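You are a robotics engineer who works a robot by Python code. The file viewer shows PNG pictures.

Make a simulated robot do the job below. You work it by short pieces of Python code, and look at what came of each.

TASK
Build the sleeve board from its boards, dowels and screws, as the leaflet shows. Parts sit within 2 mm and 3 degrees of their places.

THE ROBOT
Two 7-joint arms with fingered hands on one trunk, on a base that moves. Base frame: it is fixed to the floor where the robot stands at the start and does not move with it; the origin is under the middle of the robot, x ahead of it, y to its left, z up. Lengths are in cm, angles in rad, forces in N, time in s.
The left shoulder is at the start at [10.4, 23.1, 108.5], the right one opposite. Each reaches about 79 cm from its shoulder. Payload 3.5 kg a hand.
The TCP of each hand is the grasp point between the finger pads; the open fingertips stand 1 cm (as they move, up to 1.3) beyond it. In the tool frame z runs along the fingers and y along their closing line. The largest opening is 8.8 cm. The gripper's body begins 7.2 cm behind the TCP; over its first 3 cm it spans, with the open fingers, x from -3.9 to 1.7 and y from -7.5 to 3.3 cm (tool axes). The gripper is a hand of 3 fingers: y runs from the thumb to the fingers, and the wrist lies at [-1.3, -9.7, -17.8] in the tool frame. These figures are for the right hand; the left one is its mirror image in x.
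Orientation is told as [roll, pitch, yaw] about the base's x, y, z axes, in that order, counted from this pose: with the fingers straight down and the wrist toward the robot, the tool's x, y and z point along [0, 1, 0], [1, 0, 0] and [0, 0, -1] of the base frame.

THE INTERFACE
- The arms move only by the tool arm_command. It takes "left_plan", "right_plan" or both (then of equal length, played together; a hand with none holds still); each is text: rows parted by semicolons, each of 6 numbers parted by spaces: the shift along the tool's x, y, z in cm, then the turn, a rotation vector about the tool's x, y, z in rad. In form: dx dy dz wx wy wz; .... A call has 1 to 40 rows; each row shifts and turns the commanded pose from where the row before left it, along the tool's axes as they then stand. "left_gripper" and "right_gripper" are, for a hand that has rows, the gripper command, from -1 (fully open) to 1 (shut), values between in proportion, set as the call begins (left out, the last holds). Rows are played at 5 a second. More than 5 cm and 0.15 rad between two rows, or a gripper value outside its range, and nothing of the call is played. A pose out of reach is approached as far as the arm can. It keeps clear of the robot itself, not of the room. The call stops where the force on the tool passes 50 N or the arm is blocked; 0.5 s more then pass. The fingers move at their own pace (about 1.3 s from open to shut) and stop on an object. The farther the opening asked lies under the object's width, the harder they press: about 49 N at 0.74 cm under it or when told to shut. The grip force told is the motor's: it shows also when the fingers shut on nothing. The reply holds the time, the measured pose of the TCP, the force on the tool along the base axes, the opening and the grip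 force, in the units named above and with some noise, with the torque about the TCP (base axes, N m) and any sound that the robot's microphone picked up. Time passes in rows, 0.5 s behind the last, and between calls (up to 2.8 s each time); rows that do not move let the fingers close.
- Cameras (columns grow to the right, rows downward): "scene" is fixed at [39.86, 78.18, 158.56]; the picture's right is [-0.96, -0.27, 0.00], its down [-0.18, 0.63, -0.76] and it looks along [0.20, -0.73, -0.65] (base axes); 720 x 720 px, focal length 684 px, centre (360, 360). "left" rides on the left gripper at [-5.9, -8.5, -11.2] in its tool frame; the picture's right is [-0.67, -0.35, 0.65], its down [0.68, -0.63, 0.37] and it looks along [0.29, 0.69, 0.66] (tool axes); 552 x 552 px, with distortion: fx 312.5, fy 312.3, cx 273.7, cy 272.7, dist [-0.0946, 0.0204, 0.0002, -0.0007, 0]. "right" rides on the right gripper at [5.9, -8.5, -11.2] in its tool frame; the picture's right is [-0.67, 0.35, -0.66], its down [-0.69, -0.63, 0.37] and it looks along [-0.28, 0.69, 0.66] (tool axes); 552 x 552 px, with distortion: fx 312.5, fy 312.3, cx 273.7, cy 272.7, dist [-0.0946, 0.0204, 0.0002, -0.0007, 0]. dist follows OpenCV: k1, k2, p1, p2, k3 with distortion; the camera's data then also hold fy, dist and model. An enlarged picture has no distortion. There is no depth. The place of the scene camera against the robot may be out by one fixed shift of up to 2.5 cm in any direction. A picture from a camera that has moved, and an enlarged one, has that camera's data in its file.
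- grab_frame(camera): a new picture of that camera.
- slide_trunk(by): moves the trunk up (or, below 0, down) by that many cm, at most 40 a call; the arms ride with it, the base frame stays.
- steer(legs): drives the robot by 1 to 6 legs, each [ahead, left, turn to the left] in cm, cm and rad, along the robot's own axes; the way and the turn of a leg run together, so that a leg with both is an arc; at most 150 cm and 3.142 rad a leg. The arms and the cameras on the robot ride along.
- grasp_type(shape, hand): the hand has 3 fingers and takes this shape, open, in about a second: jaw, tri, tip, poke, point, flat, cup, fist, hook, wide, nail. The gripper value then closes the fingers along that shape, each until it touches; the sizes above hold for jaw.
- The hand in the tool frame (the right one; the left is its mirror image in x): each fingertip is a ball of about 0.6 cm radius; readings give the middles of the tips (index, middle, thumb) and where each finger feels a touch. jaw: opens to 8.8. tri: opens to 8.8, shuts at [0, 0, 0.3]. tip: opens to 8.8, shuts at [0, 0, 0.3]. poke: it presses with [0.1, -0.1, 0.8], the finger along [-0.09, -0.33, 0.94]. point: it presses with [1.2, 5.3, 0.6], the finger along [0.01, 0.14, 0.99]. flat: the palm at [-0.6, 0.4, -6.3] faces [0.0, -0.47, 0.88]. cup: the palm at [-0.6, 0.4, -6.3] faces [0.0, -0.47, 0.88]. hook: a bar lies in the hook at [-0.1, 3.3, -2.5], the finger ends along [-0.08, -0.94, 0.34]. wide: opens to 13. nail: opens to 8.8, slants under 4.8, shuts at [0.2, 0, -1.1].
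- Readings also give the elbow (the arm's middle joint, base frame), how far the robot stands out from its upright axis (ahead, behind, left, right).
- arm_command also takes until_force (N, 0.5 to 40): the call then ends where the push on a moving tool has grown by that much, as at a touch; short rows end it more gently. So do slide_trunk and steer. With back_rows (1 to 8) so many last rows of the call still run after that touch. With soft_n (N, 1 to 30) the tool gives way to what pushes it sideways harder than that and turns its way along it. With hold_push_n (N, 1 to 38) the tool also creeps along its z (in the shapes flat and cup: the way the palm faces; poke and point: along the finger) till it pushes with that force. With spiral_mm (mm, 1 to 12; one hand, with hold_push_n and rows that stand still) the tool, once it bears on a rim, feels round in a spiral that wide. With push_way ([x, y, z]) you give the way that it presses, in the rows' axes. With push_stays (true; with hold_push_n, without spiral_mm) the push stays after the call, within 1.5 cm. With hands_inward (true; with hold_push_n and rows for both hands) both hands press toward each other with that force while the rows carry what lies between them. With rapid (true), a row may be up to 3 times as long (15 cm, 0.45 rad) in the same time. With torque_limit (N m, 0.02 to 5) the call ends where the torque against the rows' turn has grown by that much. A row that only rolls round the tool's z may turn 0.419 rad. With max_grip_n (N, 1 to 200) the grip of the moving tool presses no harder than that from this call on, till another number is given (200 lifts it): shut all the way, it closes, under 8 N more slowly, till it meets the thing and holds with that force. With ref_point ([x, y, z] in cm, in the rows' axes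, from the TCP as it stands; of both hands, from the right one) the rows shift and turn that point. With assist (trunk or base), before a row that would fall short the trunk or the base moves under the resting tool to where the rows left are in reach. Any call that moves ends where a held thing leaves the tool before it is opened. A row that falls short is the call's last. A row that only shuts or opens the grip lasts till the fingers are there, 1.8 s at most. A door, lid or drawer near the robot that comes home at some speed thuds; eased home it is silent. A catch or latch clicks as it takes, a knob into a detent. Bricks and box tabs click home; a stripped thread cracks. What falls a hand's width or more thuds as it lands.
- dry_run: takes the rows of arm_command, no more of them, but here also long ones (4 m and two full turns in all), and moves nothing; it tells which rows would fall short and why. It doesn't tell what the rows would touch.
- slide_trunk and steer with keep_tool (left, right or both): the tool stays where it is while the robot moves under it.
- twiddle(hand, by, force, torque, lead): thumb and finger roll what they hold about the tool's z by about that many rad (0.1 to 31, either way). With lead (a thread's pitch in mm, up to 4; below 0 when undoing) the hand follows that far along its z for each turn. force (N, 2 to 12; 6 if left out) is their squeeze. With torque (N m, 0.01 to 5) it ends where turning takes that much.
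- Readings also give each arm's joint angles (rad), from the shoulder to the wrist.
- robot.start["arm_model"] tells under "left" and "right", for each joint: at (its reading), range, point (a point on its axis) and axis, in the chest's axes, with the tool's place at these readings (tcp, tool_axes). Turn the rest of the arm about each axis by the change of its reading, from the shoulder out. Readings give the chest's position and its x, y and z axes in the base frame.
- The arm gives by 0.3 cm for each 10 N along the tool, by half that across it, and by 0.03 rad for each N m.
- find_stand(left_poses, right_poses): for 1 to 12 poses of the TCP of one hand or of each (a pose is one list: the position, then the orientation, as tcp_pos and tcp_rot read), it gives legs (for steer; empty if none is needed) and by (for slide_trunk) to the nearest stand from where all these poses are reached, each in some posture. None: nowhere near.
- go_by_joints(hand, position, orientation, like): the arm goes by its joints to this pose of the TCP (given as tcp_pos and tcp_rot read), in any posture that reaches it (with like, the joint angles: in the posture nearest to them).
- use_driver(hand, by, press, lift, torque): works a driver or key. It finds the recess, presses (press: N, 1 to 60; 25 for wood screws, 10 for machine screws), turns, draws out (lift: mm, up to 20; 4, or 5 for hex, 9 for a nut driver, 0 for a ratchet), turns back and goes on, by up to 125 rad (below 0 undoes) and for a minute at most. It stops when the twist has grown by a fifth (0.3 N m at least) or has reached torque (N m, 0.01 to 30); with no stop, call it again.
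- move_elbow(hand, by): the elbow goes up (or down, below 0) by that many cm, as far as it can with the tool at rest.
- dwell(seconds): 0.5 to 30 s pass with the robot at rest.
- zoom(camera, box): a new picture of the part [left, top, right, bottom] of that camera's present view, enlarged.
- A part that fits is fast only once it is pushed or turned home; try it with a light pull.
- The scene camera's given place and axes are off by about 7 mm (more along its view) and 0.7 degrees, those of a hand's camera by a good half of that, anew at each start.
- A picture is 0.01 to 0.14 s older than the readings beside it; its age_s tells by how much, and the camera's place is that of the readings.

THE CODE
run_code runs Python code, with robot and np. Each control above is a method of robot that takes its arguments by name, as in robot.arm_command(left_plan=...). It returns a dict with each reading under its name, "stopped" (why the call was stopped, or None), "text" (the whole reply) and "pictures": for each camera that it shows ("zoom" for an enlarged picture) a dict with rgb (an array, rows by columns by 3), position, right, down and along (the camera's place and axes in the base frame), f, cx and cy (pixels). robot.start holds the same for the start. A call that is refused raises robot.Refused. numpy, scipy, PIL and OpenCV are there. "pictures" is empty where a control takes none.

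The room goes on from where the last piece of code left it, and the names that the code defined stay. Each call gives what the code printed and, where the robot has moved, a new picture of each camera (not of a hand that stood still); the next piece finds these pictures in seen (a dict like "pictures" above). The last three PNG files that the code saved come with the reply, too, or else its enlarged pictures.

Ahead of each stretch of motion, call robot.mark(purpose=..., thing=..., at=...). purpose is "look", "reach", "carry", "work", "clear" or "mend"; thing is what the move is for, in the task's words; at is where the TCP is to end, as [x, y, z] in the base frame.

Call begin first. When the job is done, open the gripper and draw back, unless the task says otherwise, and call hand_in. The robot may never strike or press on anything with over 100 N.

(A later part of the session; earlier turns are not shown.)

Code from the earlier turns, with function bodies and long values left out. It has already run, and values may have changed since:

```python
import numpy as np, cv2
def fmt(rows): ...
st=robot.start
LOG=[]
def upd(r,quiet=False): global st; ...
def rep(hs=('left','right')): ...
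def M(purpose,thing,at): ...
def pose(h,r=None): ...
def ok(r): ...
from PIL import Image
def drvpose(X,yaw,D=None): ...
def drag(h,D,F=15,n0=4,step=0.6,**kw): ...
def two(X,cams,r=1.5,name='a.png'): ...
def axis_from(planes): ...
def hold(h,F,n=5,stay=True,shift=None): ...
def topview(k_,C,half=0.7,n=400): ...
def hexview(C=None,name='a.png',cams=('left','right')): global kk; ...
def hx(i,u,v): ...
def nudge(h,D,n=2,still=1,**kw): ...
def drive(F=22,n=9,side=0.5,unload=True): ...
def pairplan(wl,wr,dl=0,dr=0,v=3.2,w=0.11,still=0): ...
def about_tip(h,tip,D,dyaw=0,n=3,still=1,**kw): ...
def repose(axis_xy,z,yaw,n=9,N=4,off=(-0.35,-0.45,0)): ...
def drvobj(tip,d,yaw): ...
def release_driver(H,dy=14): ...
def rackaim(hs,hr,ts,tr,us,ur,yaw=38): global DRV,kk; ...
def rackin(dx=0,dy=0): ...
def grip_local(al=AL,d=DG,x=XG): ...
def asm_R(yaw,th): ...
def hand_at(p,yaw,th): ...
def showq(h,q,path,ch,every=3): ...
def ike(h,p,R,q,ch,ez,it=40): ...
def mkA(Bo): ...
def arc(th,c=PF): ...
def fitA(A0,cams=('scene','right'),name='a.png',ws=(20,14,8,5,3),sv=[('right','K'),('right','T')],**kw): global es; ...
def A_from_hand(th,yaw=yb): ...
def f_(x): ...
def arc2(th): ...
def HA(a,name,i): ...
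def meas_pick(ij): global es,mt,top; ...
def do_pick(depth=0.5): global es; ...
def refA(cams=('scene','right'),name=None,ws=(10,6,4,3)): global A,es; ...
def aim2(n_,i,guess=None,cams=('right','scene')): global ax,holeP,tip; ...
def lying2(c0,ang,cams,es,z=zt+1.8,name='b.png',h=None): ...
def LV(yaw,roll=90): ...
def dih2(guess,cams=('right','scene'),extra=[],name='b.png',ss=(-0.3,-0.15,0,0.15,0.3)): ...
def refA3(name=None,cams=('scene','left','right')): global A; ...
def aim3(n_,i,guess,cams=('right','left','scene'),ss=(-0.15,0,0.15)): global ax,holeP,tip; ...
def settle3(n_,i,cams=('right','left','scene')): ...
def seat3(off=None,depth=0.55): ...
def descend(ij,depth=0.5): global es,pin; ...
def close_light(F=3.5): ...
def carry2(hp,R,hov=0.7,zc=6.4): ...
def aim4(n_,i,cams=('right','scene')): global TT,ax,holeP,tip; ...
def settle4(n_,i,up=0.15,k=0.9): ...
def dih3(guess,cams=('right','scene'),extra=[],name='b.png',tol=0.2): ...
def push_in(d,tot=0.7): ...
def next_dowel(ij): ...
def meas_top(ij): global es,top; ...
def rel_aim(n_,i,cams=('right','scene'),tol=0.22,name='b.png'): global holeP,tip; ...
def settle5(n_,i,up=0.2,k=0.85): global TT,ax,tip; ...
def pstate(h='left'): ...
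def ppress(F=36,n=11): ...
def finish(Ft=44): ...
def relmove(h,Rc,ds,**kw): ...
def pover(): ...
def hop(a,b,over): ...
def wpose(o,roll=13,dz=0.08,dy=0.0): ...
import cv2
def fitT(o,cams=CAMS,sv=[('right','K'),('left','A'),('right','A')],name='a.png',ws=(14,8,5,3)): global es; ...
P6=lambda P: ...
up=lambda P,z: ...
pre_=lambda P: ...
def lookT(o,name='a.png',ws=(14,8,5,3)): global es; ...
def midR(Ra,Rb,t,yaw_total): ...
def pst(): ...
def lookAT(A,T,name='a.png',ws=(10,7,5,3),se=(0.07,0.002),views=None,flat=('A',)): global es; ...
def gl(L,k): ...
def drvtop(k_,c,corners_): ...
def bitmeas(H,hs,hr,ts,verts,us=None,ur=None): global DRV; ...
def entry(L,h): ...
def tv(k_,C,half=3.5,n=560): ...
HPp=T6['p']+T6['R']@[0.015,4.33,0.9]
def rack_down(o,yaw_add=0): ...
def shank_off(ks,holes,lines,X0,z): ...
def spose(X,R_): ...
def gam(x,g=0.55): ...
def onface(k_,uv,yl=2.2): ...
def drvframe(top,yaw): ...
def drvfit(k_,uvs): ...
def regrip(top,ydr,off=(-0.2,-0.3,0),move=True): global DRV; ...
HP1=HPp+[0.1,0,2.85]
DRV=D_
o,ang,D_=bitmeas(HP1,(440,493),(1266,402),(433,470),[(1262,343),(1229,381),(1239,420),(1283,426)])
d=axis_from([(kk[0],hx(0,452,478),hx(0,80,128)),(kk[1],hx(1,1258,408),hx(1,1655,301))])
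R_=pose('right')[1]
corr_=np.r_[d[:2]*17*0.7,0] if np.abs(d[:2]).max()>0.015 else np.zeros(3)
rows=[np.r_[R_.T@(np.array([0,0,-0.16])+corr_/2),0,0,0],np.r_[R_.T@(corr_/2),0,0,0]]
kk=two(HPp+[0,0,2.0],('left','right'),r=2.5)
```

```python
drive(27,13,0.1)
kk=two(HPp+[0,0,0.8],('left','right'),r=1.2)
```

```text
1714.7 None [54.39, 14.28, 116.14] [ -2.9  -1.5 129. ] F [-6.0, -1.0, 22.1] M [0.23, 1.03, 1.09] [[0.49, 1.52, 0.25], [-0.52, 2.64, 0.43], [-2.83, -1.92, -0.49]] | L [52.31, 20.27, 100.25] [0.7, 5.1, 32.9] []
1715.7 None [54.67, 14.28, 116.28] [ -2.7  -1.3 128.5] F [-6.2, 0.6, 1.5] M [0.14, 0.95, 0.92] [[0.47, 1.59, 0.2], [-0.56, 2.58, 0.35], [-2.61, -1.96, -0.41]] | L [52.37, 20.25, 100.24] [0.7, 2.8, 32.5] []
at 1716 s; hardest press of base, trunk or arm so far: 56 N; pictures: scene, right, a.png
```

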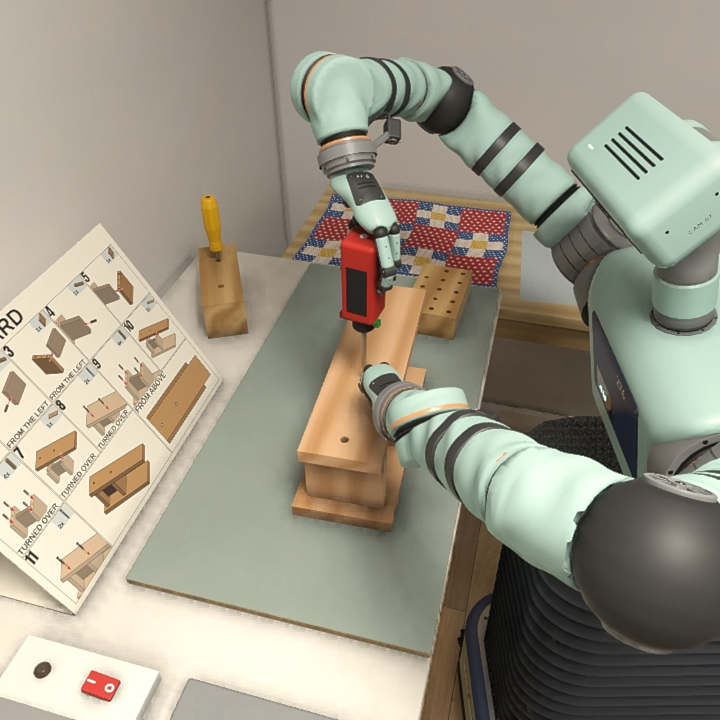

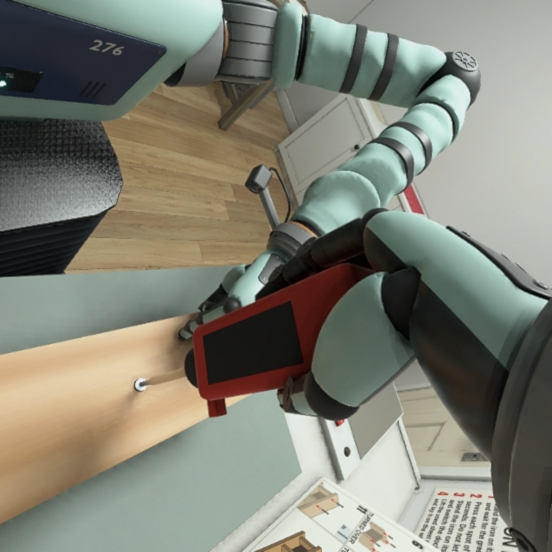

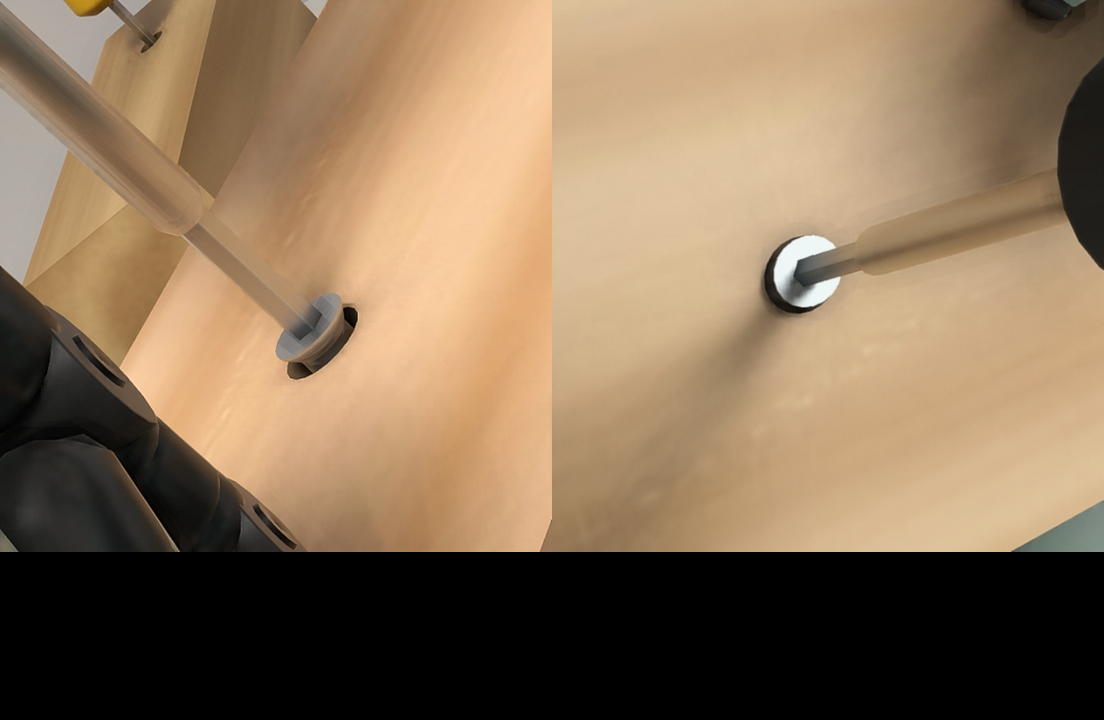

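```python
for i in (340,341,342,343,375,376,377,378): print(i,LOG[i]['clock'],LOG[i]['right_tcp_pos'],LOG[i]['right_contact_force'],LOG[i]['right_ft_torque'],LOG[i]['right_fingertips'],LOG[i]['right_gripper_force'])
print(LOG[-2]['text'][-700:]);print(st['right_touch'],st['right_gripper_force'])
d=axis_from([(kk[0],(309,326),(0,40)),(kk[1],(803-552,270),(1060-552,196))])
```

```text
340 1205.2 [58.81, -4.49, 114.14] [-4.5, 2.2, 10.9] [0.64, 0.71, 1.21] [[0.61, 1.13, 0.18], [-0.8, 2.4, 0.49], [-2.55, -2.39, -0.4]] 38.5
341 1206.0 [58.99, -4.69, 114.04] [-3.1, 2.1, 1.4] [0.51, 0.28, 0.35] [[0.5, 1.16, 0.25], [-0.99, 2.37, 0.52], [-2.34, -2.53, -0.37]] 37.7
342 1207.9 [58.78, -4.56, 113.78] [-4.6, 2.3, 20.4] [0.47, 0.29, 1.3] [[0.64, 1.01, 0.24], [-0.71, 2.44, 0.5], [-3.03, -2.18, -0.59]] 38.0
343 1208.6 [58.9, -4.65, 113.84] [-5.1, 2.4, 0.9] [0.49, 0.48, 0.97] [[0.64, 1.01, 0.24], [-0.71, 2.44, 0.5], [-2.91, -2.33, -0.57]] 38.2
375 1281.8 [49.75, -3.76, 115.09] [-5.0, 0.6, 11.4] [0.06, 0.63, 0.92] [[0.72, 1.58, 0.23], [-0.63, 2.43, 0.42], [-1.71, -2.53, -0.09]] 36.1
376 1282.8 [49.97, -3.67, 114.84] [-3.9, 3.4, -9.4] [0.48, 0.61, 1.01] [[0.76, 1.39, 0.32], [-0.72, 2.43, 0.47], [-2.14, -2.43, -0.25]] 36.4
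377 1286.2 [49.8, -3.71, 113.92] [-4.0, 2.9, 18.9] [0.44, 0.34, 1.13] [[0.67, 1.05, 0.26], [-0.53, 2.36, 0.38], [-2.75, -2.22, -0.51]] 35.9
378 1287.0 [49.89, -3.79, 113.98] [-4.0, 2.4, 3.2] [0.5, 0.59, 1.3] [[0.67, 1.05, 0.26], [-0.64, 2.32, 0.46], [-2.75, -2.22, -0.51]] 35.9
force: 35.7
right_shape: jaw
right_fingertips: [[0.49, 1.52, 0.25], [-0.52, 2.64, 0.43], [-2.83, -1.92, -0.49]]
right_touch: [[0.23, 1.33, 0.2], [-0.71, 2.36, 0.39], [-1.81, -2.41, -2.25]]
right_joint angles: [2.278, 1.087, -1.354, 1.59, -1.018, 1.649, 1.745]
right_elbow: [53.0, -19.41, 124.67]
right joints allow a turn about the tool's z of: [0.873, -5.061]
trunk travel left (down, up): [-15.1, 30.3]
robot x, y, heading: [12.36, 7.85, 0.269]
stands out: [51.7, 26.2, 47.6, 43.3]
chest position: [16.2, 9.01, 106.89]
chest axes: [[0.9369, 0.2569, -0.2369], [-0.2648, 0.9643, -0.0015], [0.2281, 0.0641, 0.9715]]
hardest press of base, trunk or arm so far: 56 N
stops so far: 6, the hardest at 54 N
[[0.34, 1.56, 0.15], [-0.73, 2.34, 0.41], [-1.71, -2.29, -2.17]] 36.2
axis [ 0.007 -0.032 -0.999] lean [ 0.4 -1.8] cond [1.25 0.65]
at 1716 s; hardest press of base, trunk or arm so far: 56 N; pictures: none, as the robot has not moved
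```

```python
drive(28,12,0.4)
kk=two(HPp+[0,0,0.8],('left','right'),r=1.2)
```

```text
1719.2 None [54.27, 14.09, 115.79] [ -3.7  -1.2 128.7] F [-4.7, 0.7, 23.1] M [0.34, 0.44, 0.78] [[0.5, 1.46, 0.21], [-0.56, 2.58, 0.35], [-2.8, -1.86, -0.57]] | L [52.32, 20.28, 100.22] [1.7, 3.8, 33.8] []
1720.0 None [54.54, 14.18, 115.89] [ -3.2  -1.1 128.3] F [-4.3, 0.7, 3.9] M [0.24, 0.56, 0.51] [[0.52, 1.58, 0.19], [-0.56, 2.58, 0.35], [-2.73, -2.02, -0.55]] | L [52.4, 20.23, 100.24] [0.0, 3.2, 30.2] []
at 1720 s; hardest press of base, trunk or arm so far: 56 N; pictures: scene, right, a.png
```

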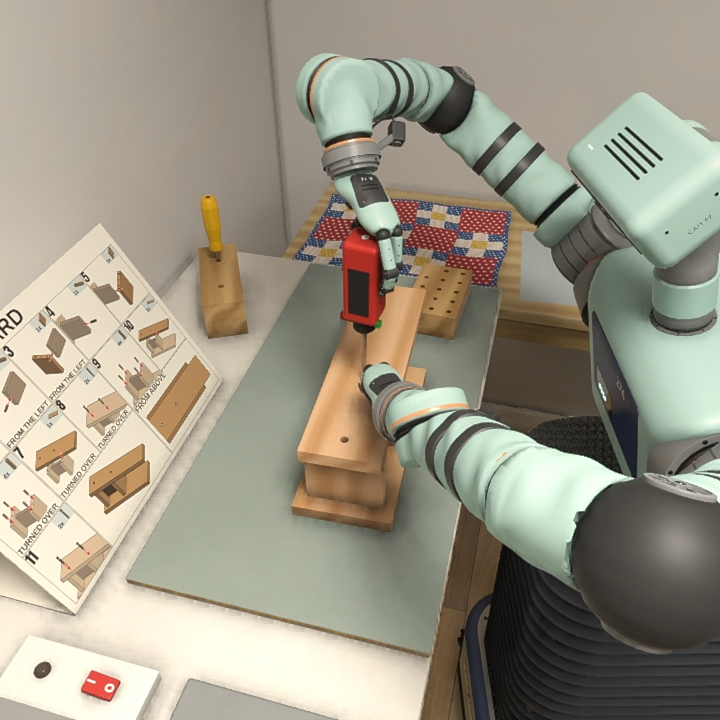

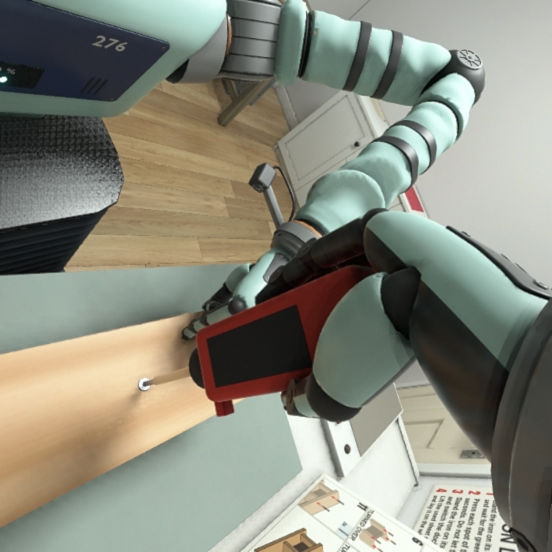

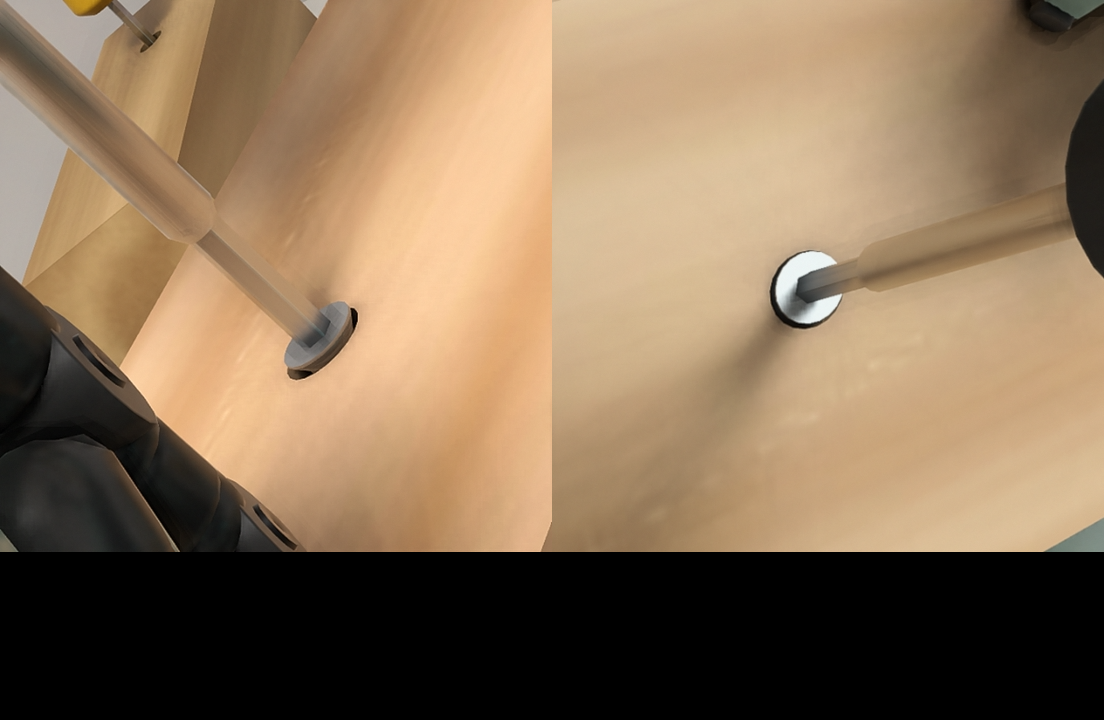

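```python
drive(30,14,0.1)
kk=two(HPp+[0,0,0.8],('left','right'),r=1.2)
```

```text
1723.0 None [54.19, 13.92, 115.32] [ -4.1  -1.  128.7] F [-3.8, 0.5, 25.1] M [0.29, 0.23, 0.8] [[0.67, 1.18, 0.07], [-0.46, 2.57, 0.36], [-2.91, -1.99, -0.57]] | L [52.33, 20.27, 100.22] [1.1, 2.7, 31.7] []
1723.7 None [54.46, 13.96, 115.53] [ -3.4  -0.9 128.3] F [-2.2, 0.7, 4.3] M [0.22, 0.39, 0.29] [[0.68, 1.32, 0.21], [-0.5, 2.61, 0.47], [-2.78, -2.01, -0.49]] | L [52.4, 20.22, 100.24] [-0.8, 1.4, 33.0] []
at 1724 s; hardest press of base, trunk or arm so far: 56 N; pictures: scene, right, a.png
```

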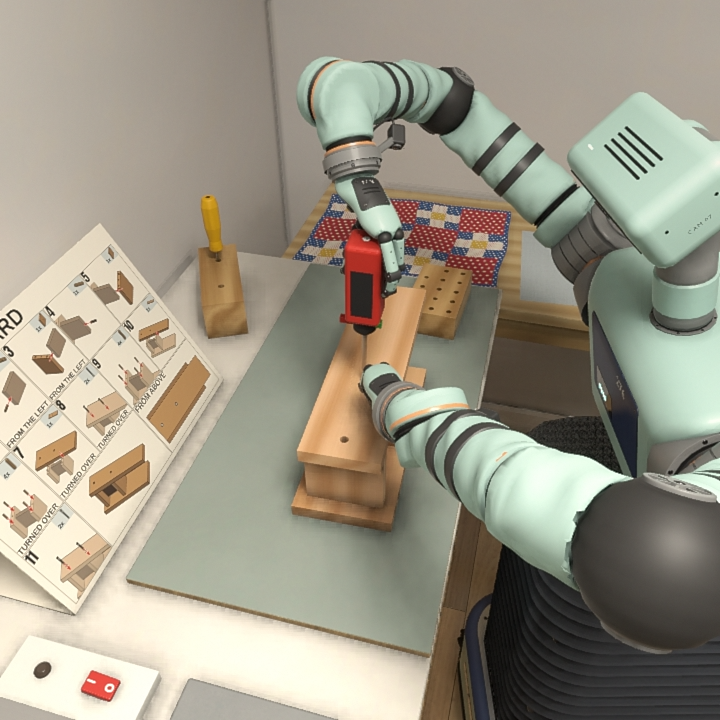

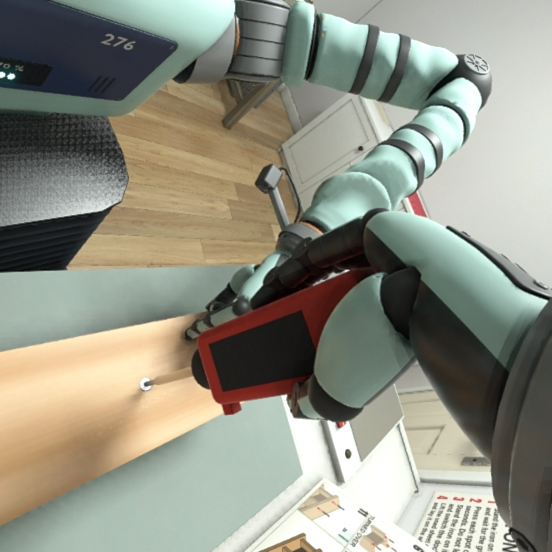

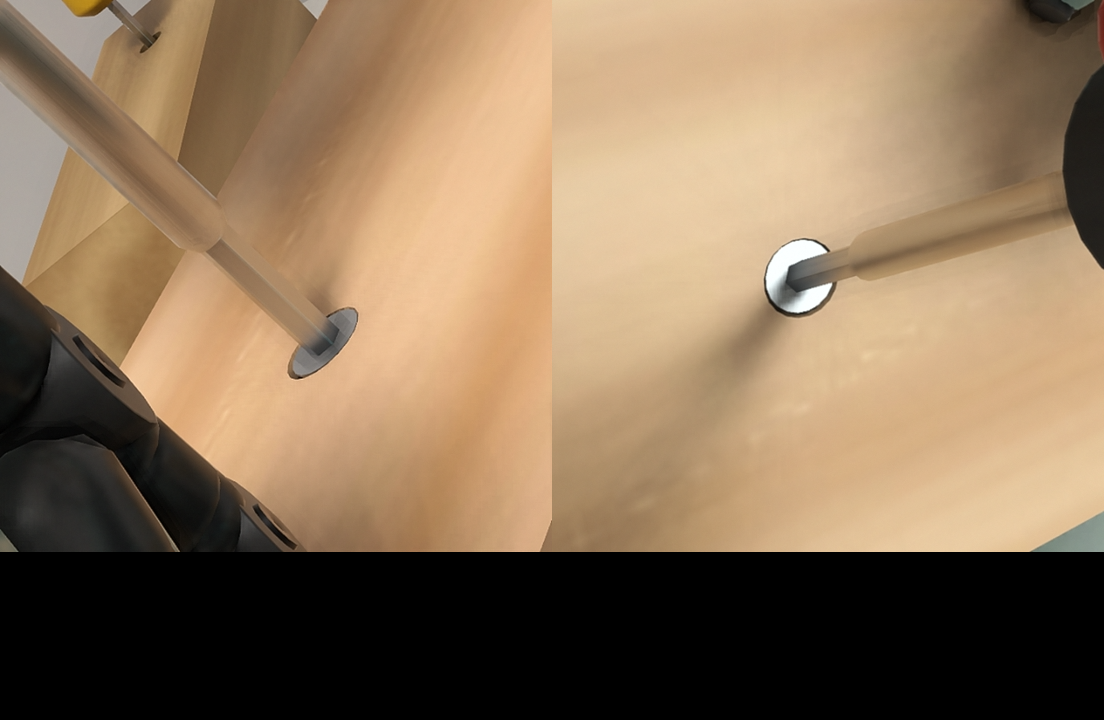

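```python
drive(30,12,0.0)
kk=two(HPp+[0,0,0.8],('left','right'),r=1.2)
```

```text
1726.7 None [54.12, 14.05, 115.29] [ -4.1  -0.9 129.8] F [-3.5, 1.0, 26.1] M [0.31, 0.2, 1.37] [[0.68, 1.12, 0.1], [-0.41, 2.47, 0.36], [-3.15, -2.03, -0.69]] | L [52.33, 20.27, 100.22] [0.9, 2.7, 31.9] []
1727.6 None [54.43, 13.95, 115.46] [ -3.4  -1.  129.6] F [-2.8, 1.4, 4.9] M [0.2, 0.51, 1.32] [[0.68, 1.12, 0.1], [-0.38, 2.65, 0.37], [-2.99, -2.0, -0.64]] | L [52.41, 20.22, 100.24] [-0.1, 0.0, 30.3] []
at 1728 s; hardest press of base, trunk or arm so far: 56 N; pictures: scene, a.png
```

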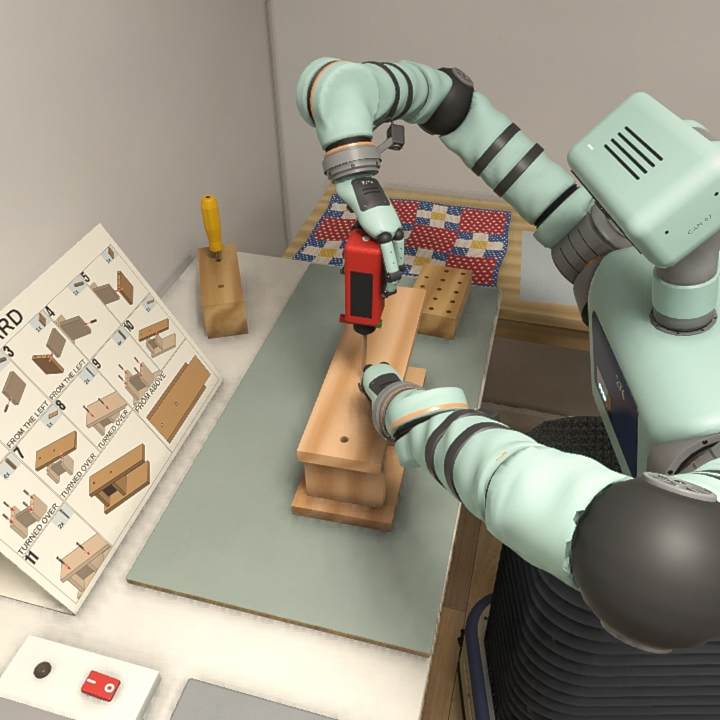

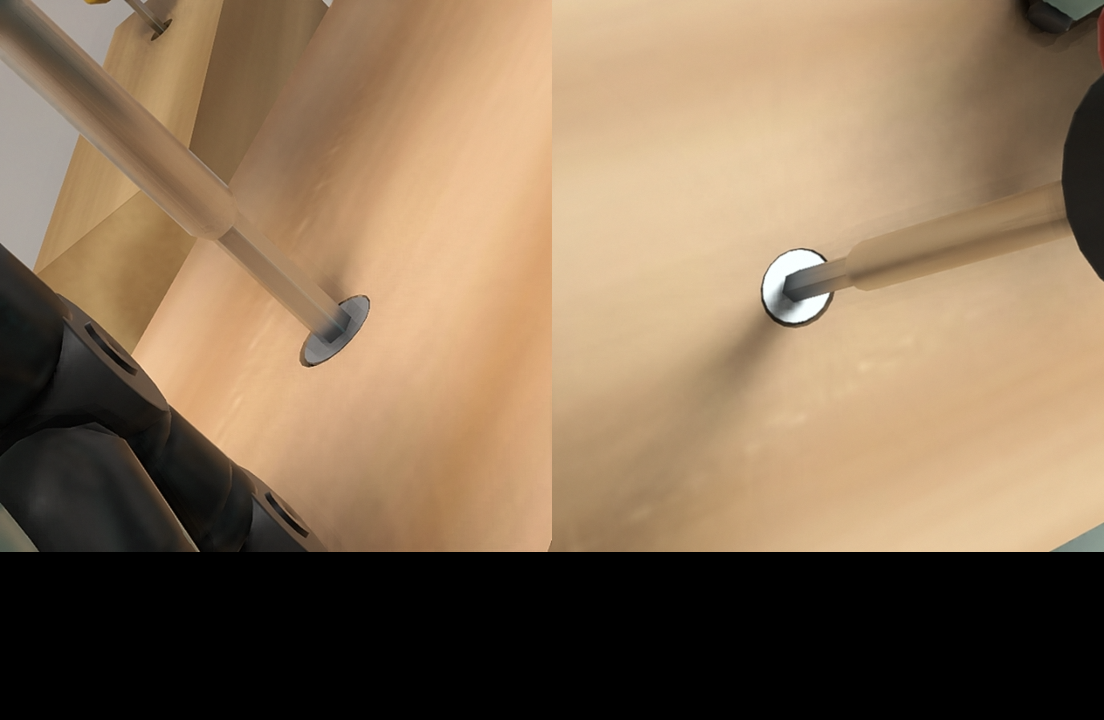

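```python
drive(32,11,0.0)
kk=two(HPp+[0,0,0.8],('left','right'),r=1.2)
```

```text
1729.9 None [54.19, 13.95, 115.23] [ -4.3  -0.9 129.7] F [-3.8, 0.2, 27.1] M [0.35, 0.12, 1.28] [[0.68, 1.12, 0.1], [-0.39, 2.53, 0.3], [-3.03, -2.0, -0.6]] | L [52.33, 20.27, 100.22] [2.4, 2.4, 32.3] []
1730.4 None [54.38, 13.94, 115.52] [ -3.8  -0.9 129.7] F [-3.9, 2.1, 6.2] M [0.23, 0.36, 1.35] [[0.68, 1.12, 0.1], [-0.41, 2.58, 0.36], [-2.99, -1.97, -0.61]] | L [52.42, 20.21, 100.24] [-1.9, 0.7, 34.8] []
at 1730 s; hardest press of base, trunk or arm so far: 56 N; pictures: scene, a.png
```

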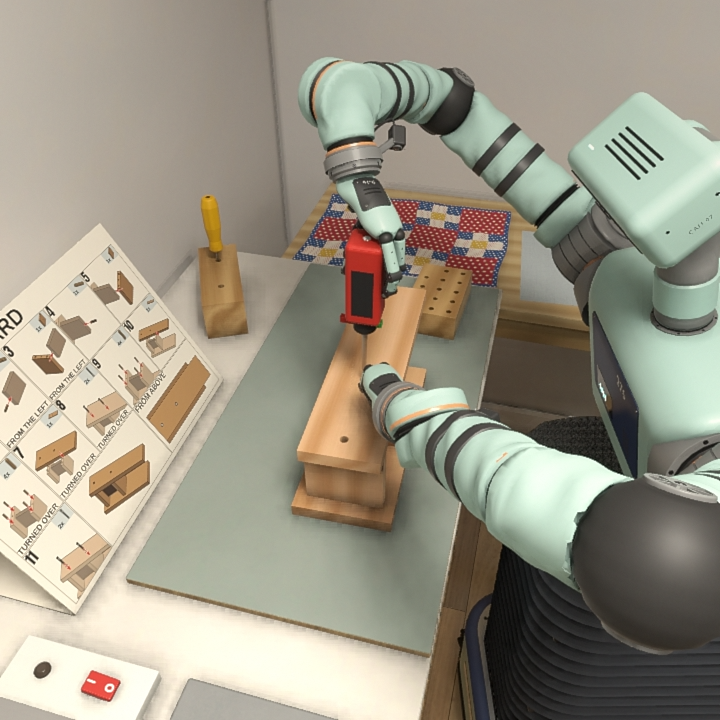

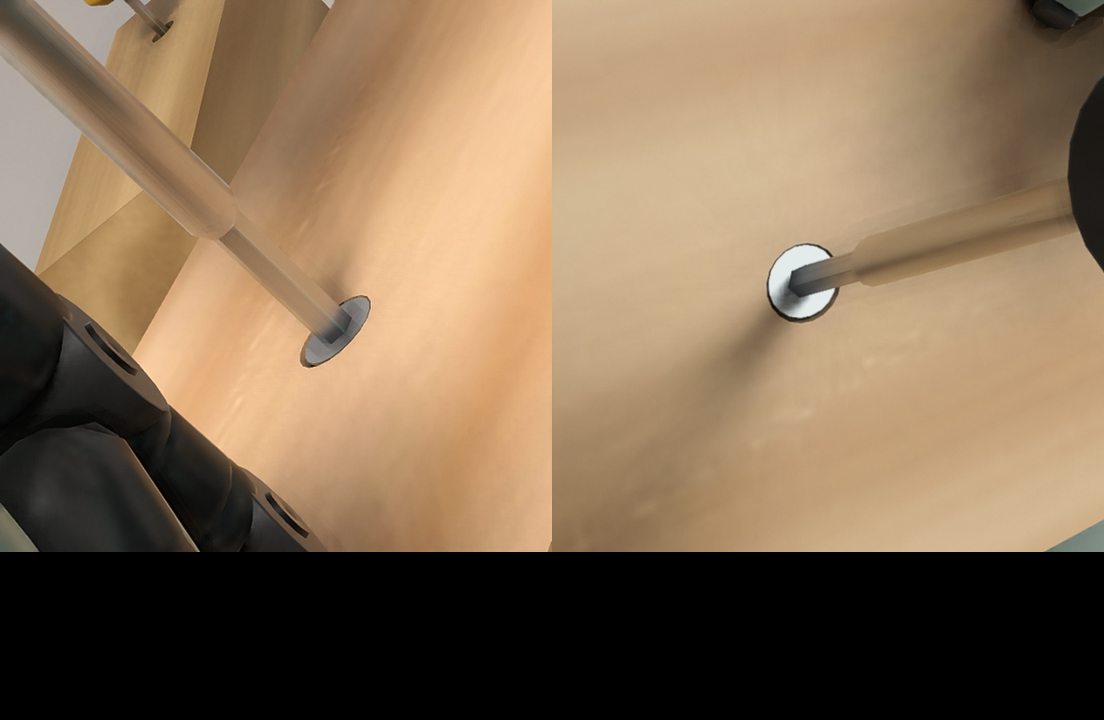

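```python
import os,glob
print(os.getcwd());fs=sorted(glob.glob('*'));print(len(fs),fs[:10],fs[-10:])
for i,L in enumerate(LOG):
    if 'heard' in L['text']: print(i,L['clock'],[l for l in L['text'].split('\n') if 'heard' in l])
for i in (298,307,335): print(i,[l for l in LOG[i]['text'].split('\n') if not l.startswith(('left','right','chest','clock','robot x','stands','trunk'))])
```

```text
/workdir/runs/start0
24 ['a.png', 'a0.png', 'a1.png', 'a2.png', 'b.png', 'c.png', 'h.png', 'leaf.png', 'lib.py', 'lib10.py'] ['lib4.py', 'lib5.py', 'lib6.py', 'lib7.py', 'lib8.py', 'lib9.py', 'now.json', 'pics', 'printed.txt', 's.png']
10 51.0 ['heard: thud']
40 166.4 ['heard: thud, thud, thud, thud']
342 1207.9 ['heard: click']
377 1286.2 ['heard: click']
403 1347.5 ['heard: thud']
298 ['hardest press of base, trunk or arm so far: 56 N', 'stops so far: 5, the hardest at 51 N', 'turned: 0.0']
307 ['hardest press of base, trunk or arm so far: 56 N', 'stops so far: 5, the hardest at 51 N', 'turned: 0.0', 'stopped: the driver has come to a stand: the screw is home, or wants a harder push']
335 ['hardest press of base, trunk or arm so far: 56 N', 'stops so far: 5, the hardest at 51 N', 'turned: 0.0', 'stopped: the bit has found no recess']
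at 1730 s; hardest press of base, trunk or arm so far: 56 N; pictures: none, as the robot has not moved
```

```python
ps=sorted(glob.glob('pics/*.png'),key=os.path.getmtime);print(len(ps),ps[:3],ps[-3:])
```

```text
4740 ['pics/4352_zoom.png', 'pics/1353_scene.png', 'pics/4768_left.png'] ['pics/1469_left.png', 'pics/3664_right.png', 'pics/123_zoom.png']
at 1730 s; hardest press of base, trunk or arm so far: 56 N; pictures: none, as the robot has not moved
```

```python
from PIL import ImageDraw
idx=lambda p:int(os.path.basename(p).split('_')[0])
ps=sorted(glob.glob('pics/*.png'),key=idx)
def thumbs(L,name,s=190,n=10):
    rows=(len(L)+n-1)//n;im=Image.new('RGB',(s*n,s*rows))
    for i,p_ in enumerate(L):
        t_=Image.open(p_).convert('RGB').resize((s,s));ImageDraw.Draw(t_).text((3,3),os.path.basename(p_)[:-4],fill=(255,0,0));im.paste(t_,(s*(i%n),s*(i//n)))
    im.save(name)
rs=[p_ for p_ in ps if 'right' in p_ and 2600<idx(p_)<4300]
def red(p_):
    a=np.array(Image.open(p_).convert('RGB').resize((69,69))).astype(int)[32:50,22:44];return ((a[...,0]>2*a[...,1]+10)).mean()
R2=[idx(p_) for p_ in rs if red(p_)>0.1];print(R2[:3],R2[-40:])
L=[p_ for p_ in ps if R2[-1]-110<idx(p_)<=R2[-1] and 'zoom' in p_];thumbs(L[-50:],'a.png')
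```

```text
[2930, 2933, 2939] [3338, 3342, 3344, 3348, 3350, 3357, 3359, 3366, 3368, 3374, 3376, 3382, 3384, 3391, 3401, 3407, 3409, 3415, 3417, 3423, 3425, 3429, 3438, 3440, 3445, 3447, 3451, 3453, 3457, 3459, 3467, 3472, 3474, 3482, 3484, 3490, 3492, 3494, 3497, 3502]
at 1730 s; hardest press of base, trunk or arm so far: 56 N; pictures: a.png
```

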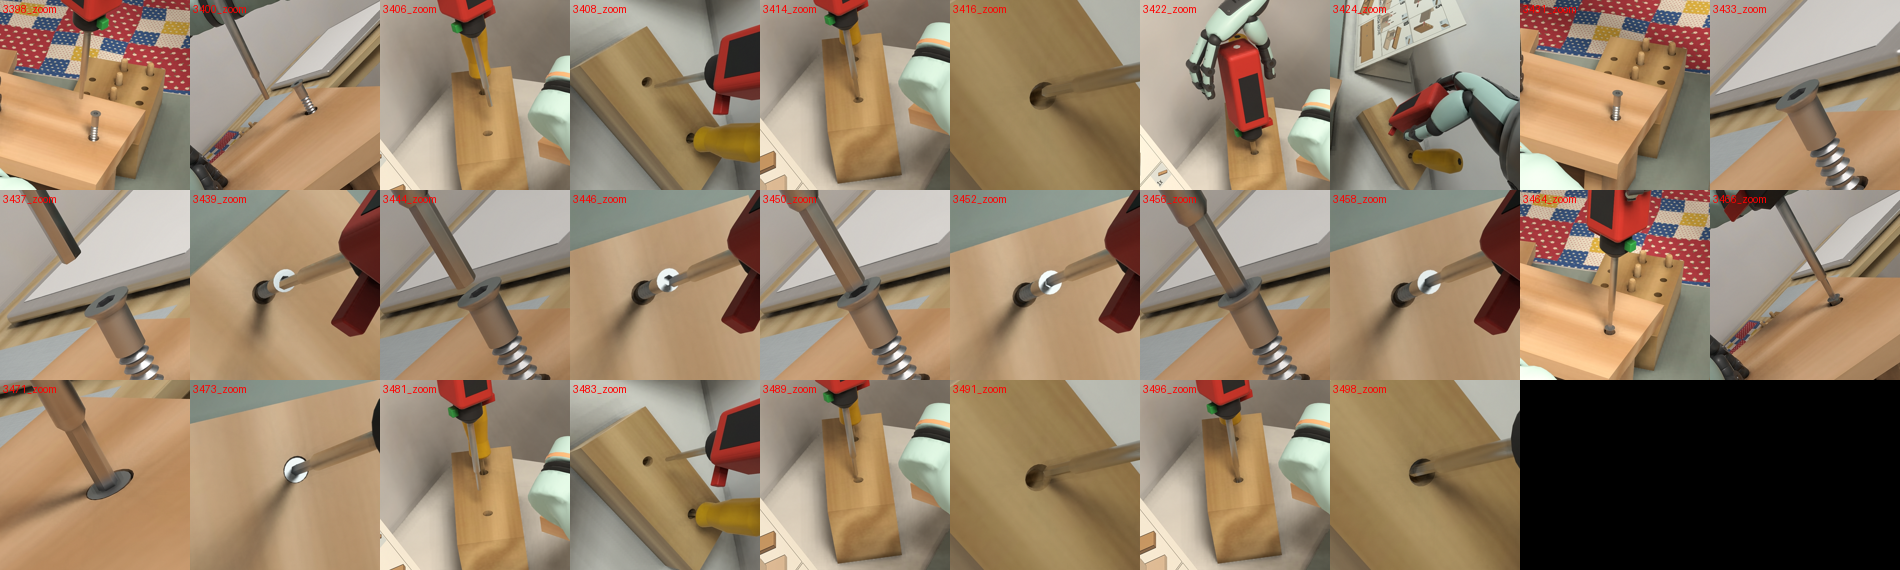

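```python
hexview(HPp+[0,0,-0.2],cams=('left','right'),name='b.png')
old=np.array(Image.open('pics/3471_zoom.png').convert('RGB'));old2=np.array(Image.open('pics/3473_zoom.png').convert('RGB'))
Image.fromarray(np.hstack([cv2.resize(old[170:446,170:446],(828,828),interpolation=cv2.INTER_CUBIC),cv2.resize(old2[122:398,170:446],(828,828),interpolation=cv2.INTER_CUBIC)])).save('a.png')
```

```text
at 1730 s; hardest press of base, trunk or arm so far: 56 N; pictures: b.png, a.png
```

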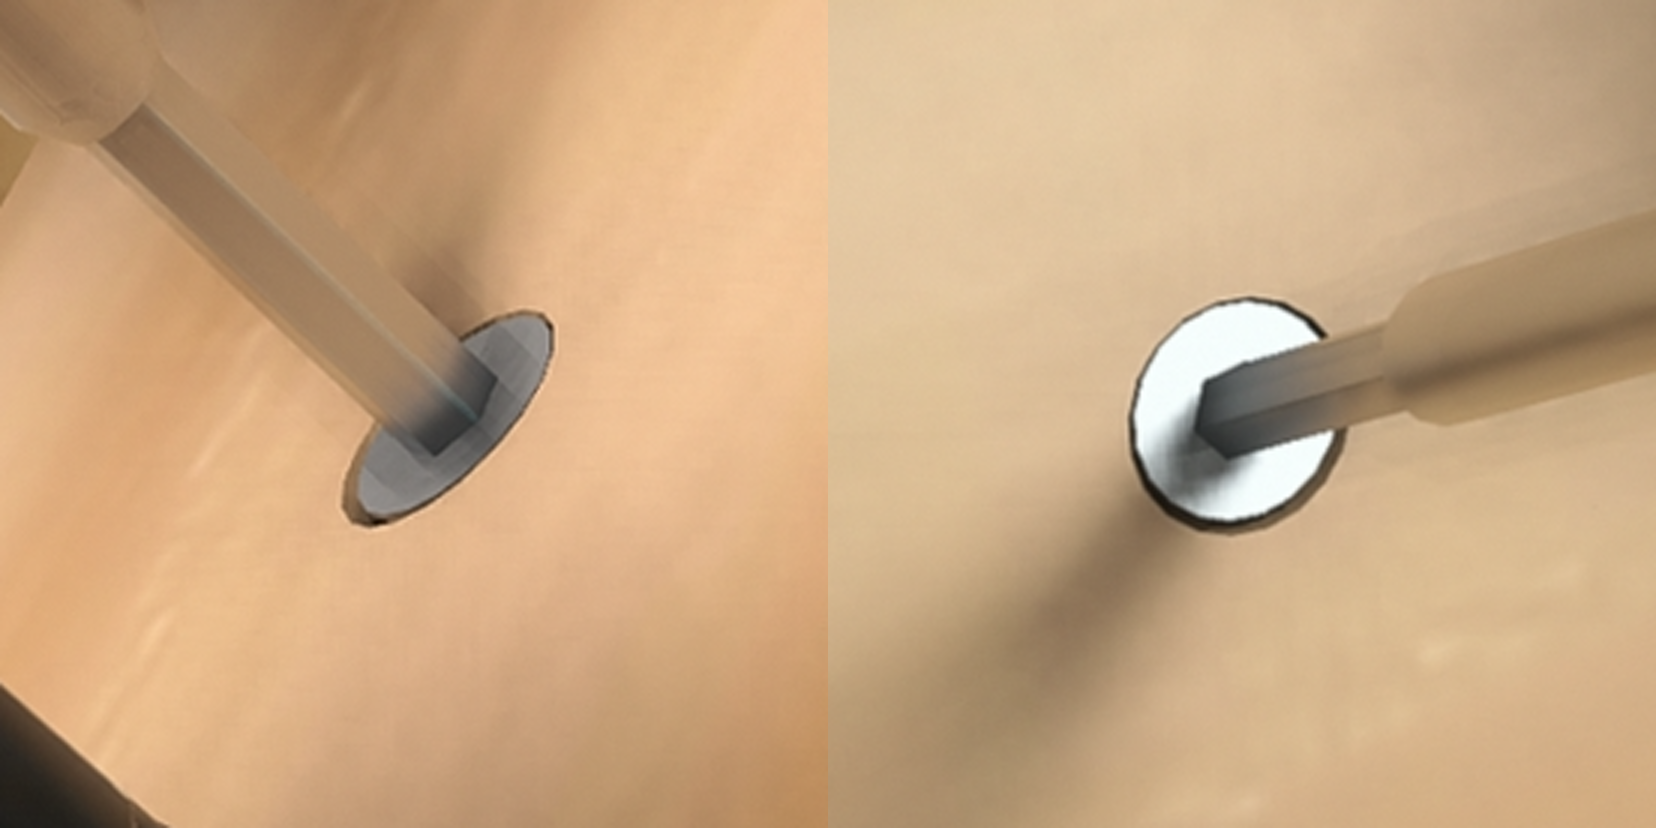

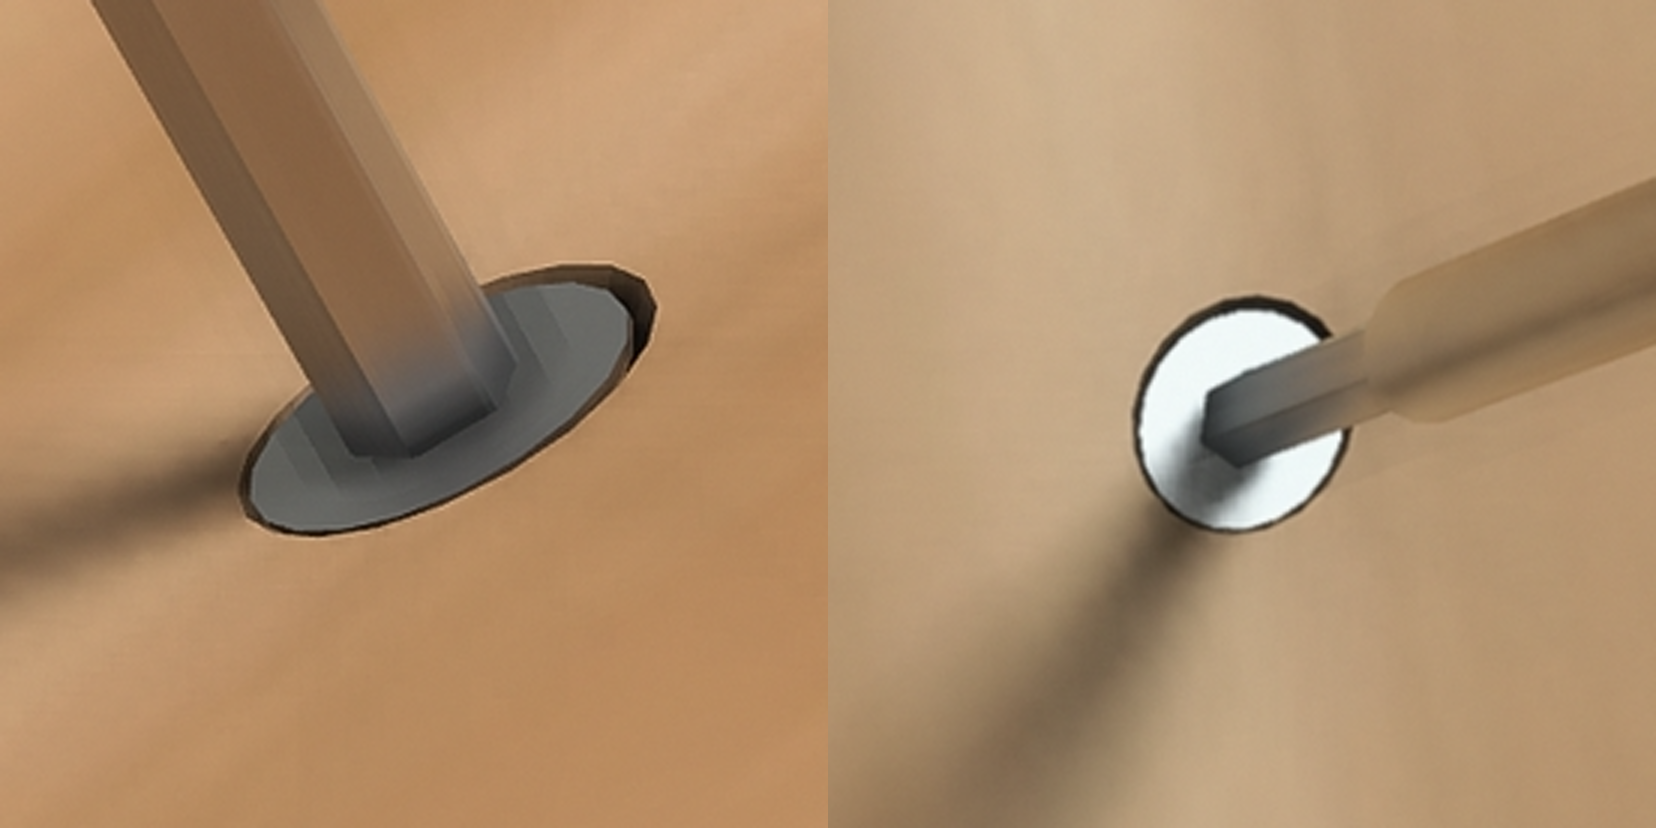

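```python
about_tip('right',HPp,[-0.1,0.05,0.1],dyaw=13,n=3,still=0);rep(('right',));print(st['right_fingertips'])
drive(27,11,0.0)
kk=two(HPp+[0,0,0.8],('left','right'),r=1.2)
```

```text
t 1731.5 stopped: None
  right [54.64, 13.49, 115.48] [ -3.5  -0.7 140.8] F [-1.0, -0.4, 5.0] M [0.06, 0.14, 0.03] w 2.72 gf 36.3 elb [53.73, -18.09, 123.83] q [ 2.25  1.05 -1.34  1.54 -1.05  1.8   1.5 ]
  | left_touch: [[-0.12, 0.49, 0.79], -, -]
  | right_touch: [[0.56, 1.06, 0.17], [-0.83, 2.4, 0.45], [-1.88, -2.05, -0.98]]
  | right joints allow a turn about the tool's z of: [1.047, -4.887]
  | hardest press of base, trunk or arm so far: 56 N
  | stops so far: 6, the hardest at 54 N
[[0.77, 1.32, 0.18], [-0.66, 2.58, 0.37], [-2.4, -2.02, -0.26]]
1733.8 None [54.42, 13.67, 115.3] [ -4.   -0.5 140.5] F [-2.4, -0.7, 22.7] M [0.13, 0.07, 0.16] [[0.77, 1.33, 0.16], [-0.66, 2.58, 0.37], [-2.34, -2.02, -0.44]] | L [52.35, 20.26, 100.22] [0.3, 2.2, 33.1] []
1734.5 None [54.68, 13.67, 115.53] [ -3.4  -0.6 140.7] F [-2.1, -0.1, 3.9] M [0.09, 0.29, 0.34] [[0.67, 1.44, 0.18], [-0.66, 2.58, 0.37], [-2.44, -2.02, -0.3]] | L [52.41, 20.21, 100.24] [-0.8, 2.0, 30.4] []
at 1734 s; hardest press of base, trunk or arm so far: 56 N; pictures: scene, right, a.png
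```

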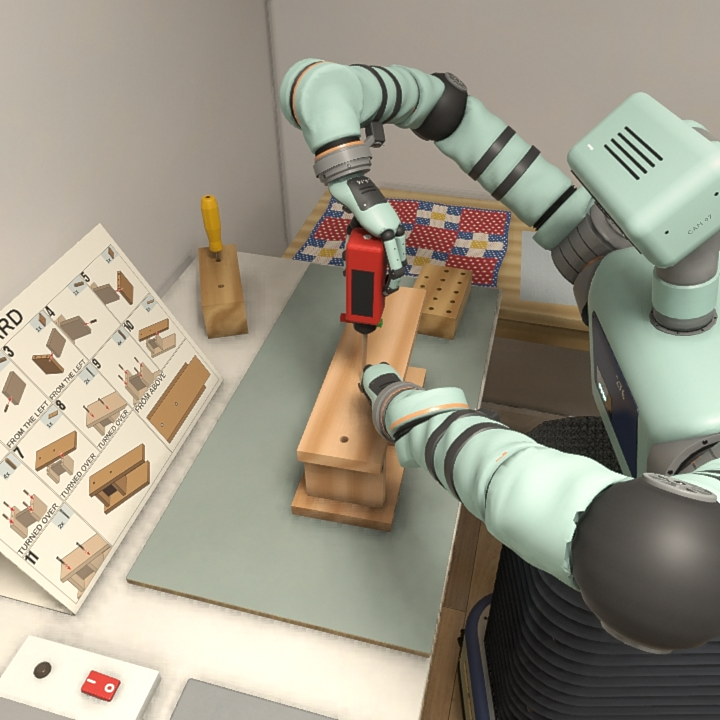

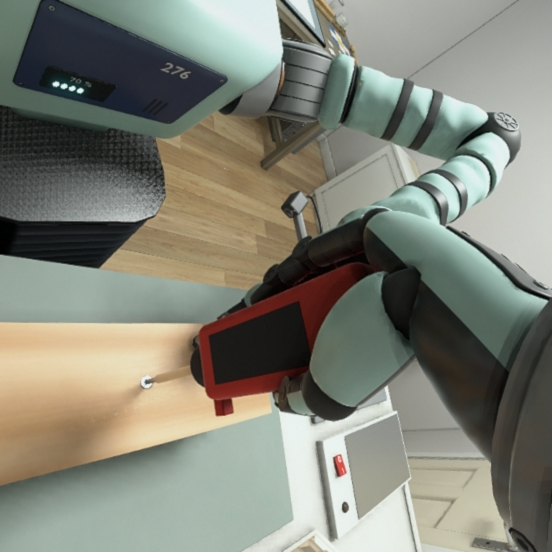

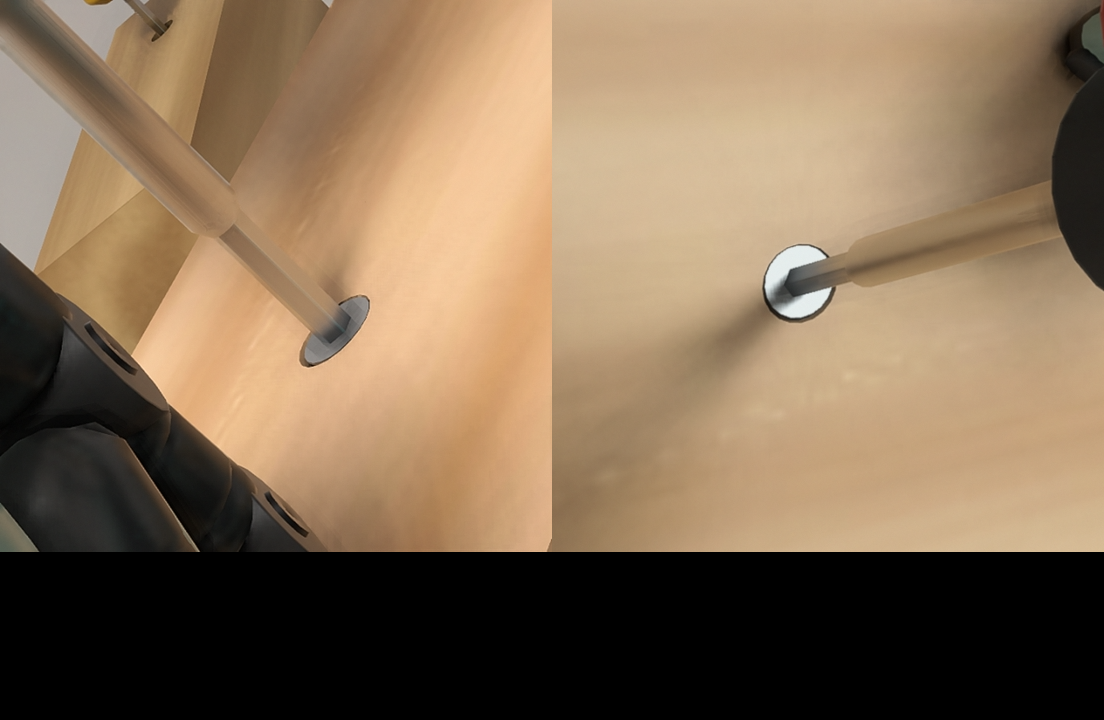

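```python
nudge('right',[0.1,0,0.3],n=2,still=1);rep(('right',))
drive(26,13,0.0)
kk=two(HPp+[0,0,0.8],('left','right'),r=1.2)
```

```text
t 1735.6 stopped: None
  right [54.83, 13.71, 115.55] [ -3.2  -0.6 140.8] F [-2.8, 1.0, -1.5] M [0.01, 0.43, 0.35] w 2.76 gf 36.4 elb [54.04, -18.29, 124.19] q [ 2.25  1.04 -1.34  1.54 -1.05  1.81  1.49]
  | left_touch: [[-0.13, 0.47, 0.81], -, -]
  | right_touch: [[0.57, 1.21, 0.2], [-0.7, 2.39, 0.41], [-2.17, -1.89, -0.26]]
  | right joints allow a turn about the tool's z of: [1.047, -4.887]
  | hardest press of base, trunk or arm so far: 56 N
  | stops so far: 6, the hardest at 54 N
1738.3 None [54.49, 13.66, 115.35] [ -4.1  -0.5 140.8] F [-4.1, -0.4, 22.2] M [0.1, 0.19, 0.3] [[0.67, 1.44, 0.18], [-0.66, 2.58, 0.37], [-2.41, -1.95, -0.36]] | L [52.35, 20.26, 100.22] [-0.2, 2.9, 32.4] []
1738.8 None [54.63, 13.6, 115.51] [ -3.6  -0.6 140.8] F [-3.1, 0.1, 6.0] M [0.08, 0.4, 0.34] [[0.67, 1.44, 0.18], [-0.66, 2.58, 0.37], [-2.41, -1.95, -0.36]] | L [52.42, 20.21, 100.23] [-1.4, 1.9, 33.7] []
at 1739 s; hardest press of base, trunk or arm so far: 56 N; pictures: scene, a.png
```

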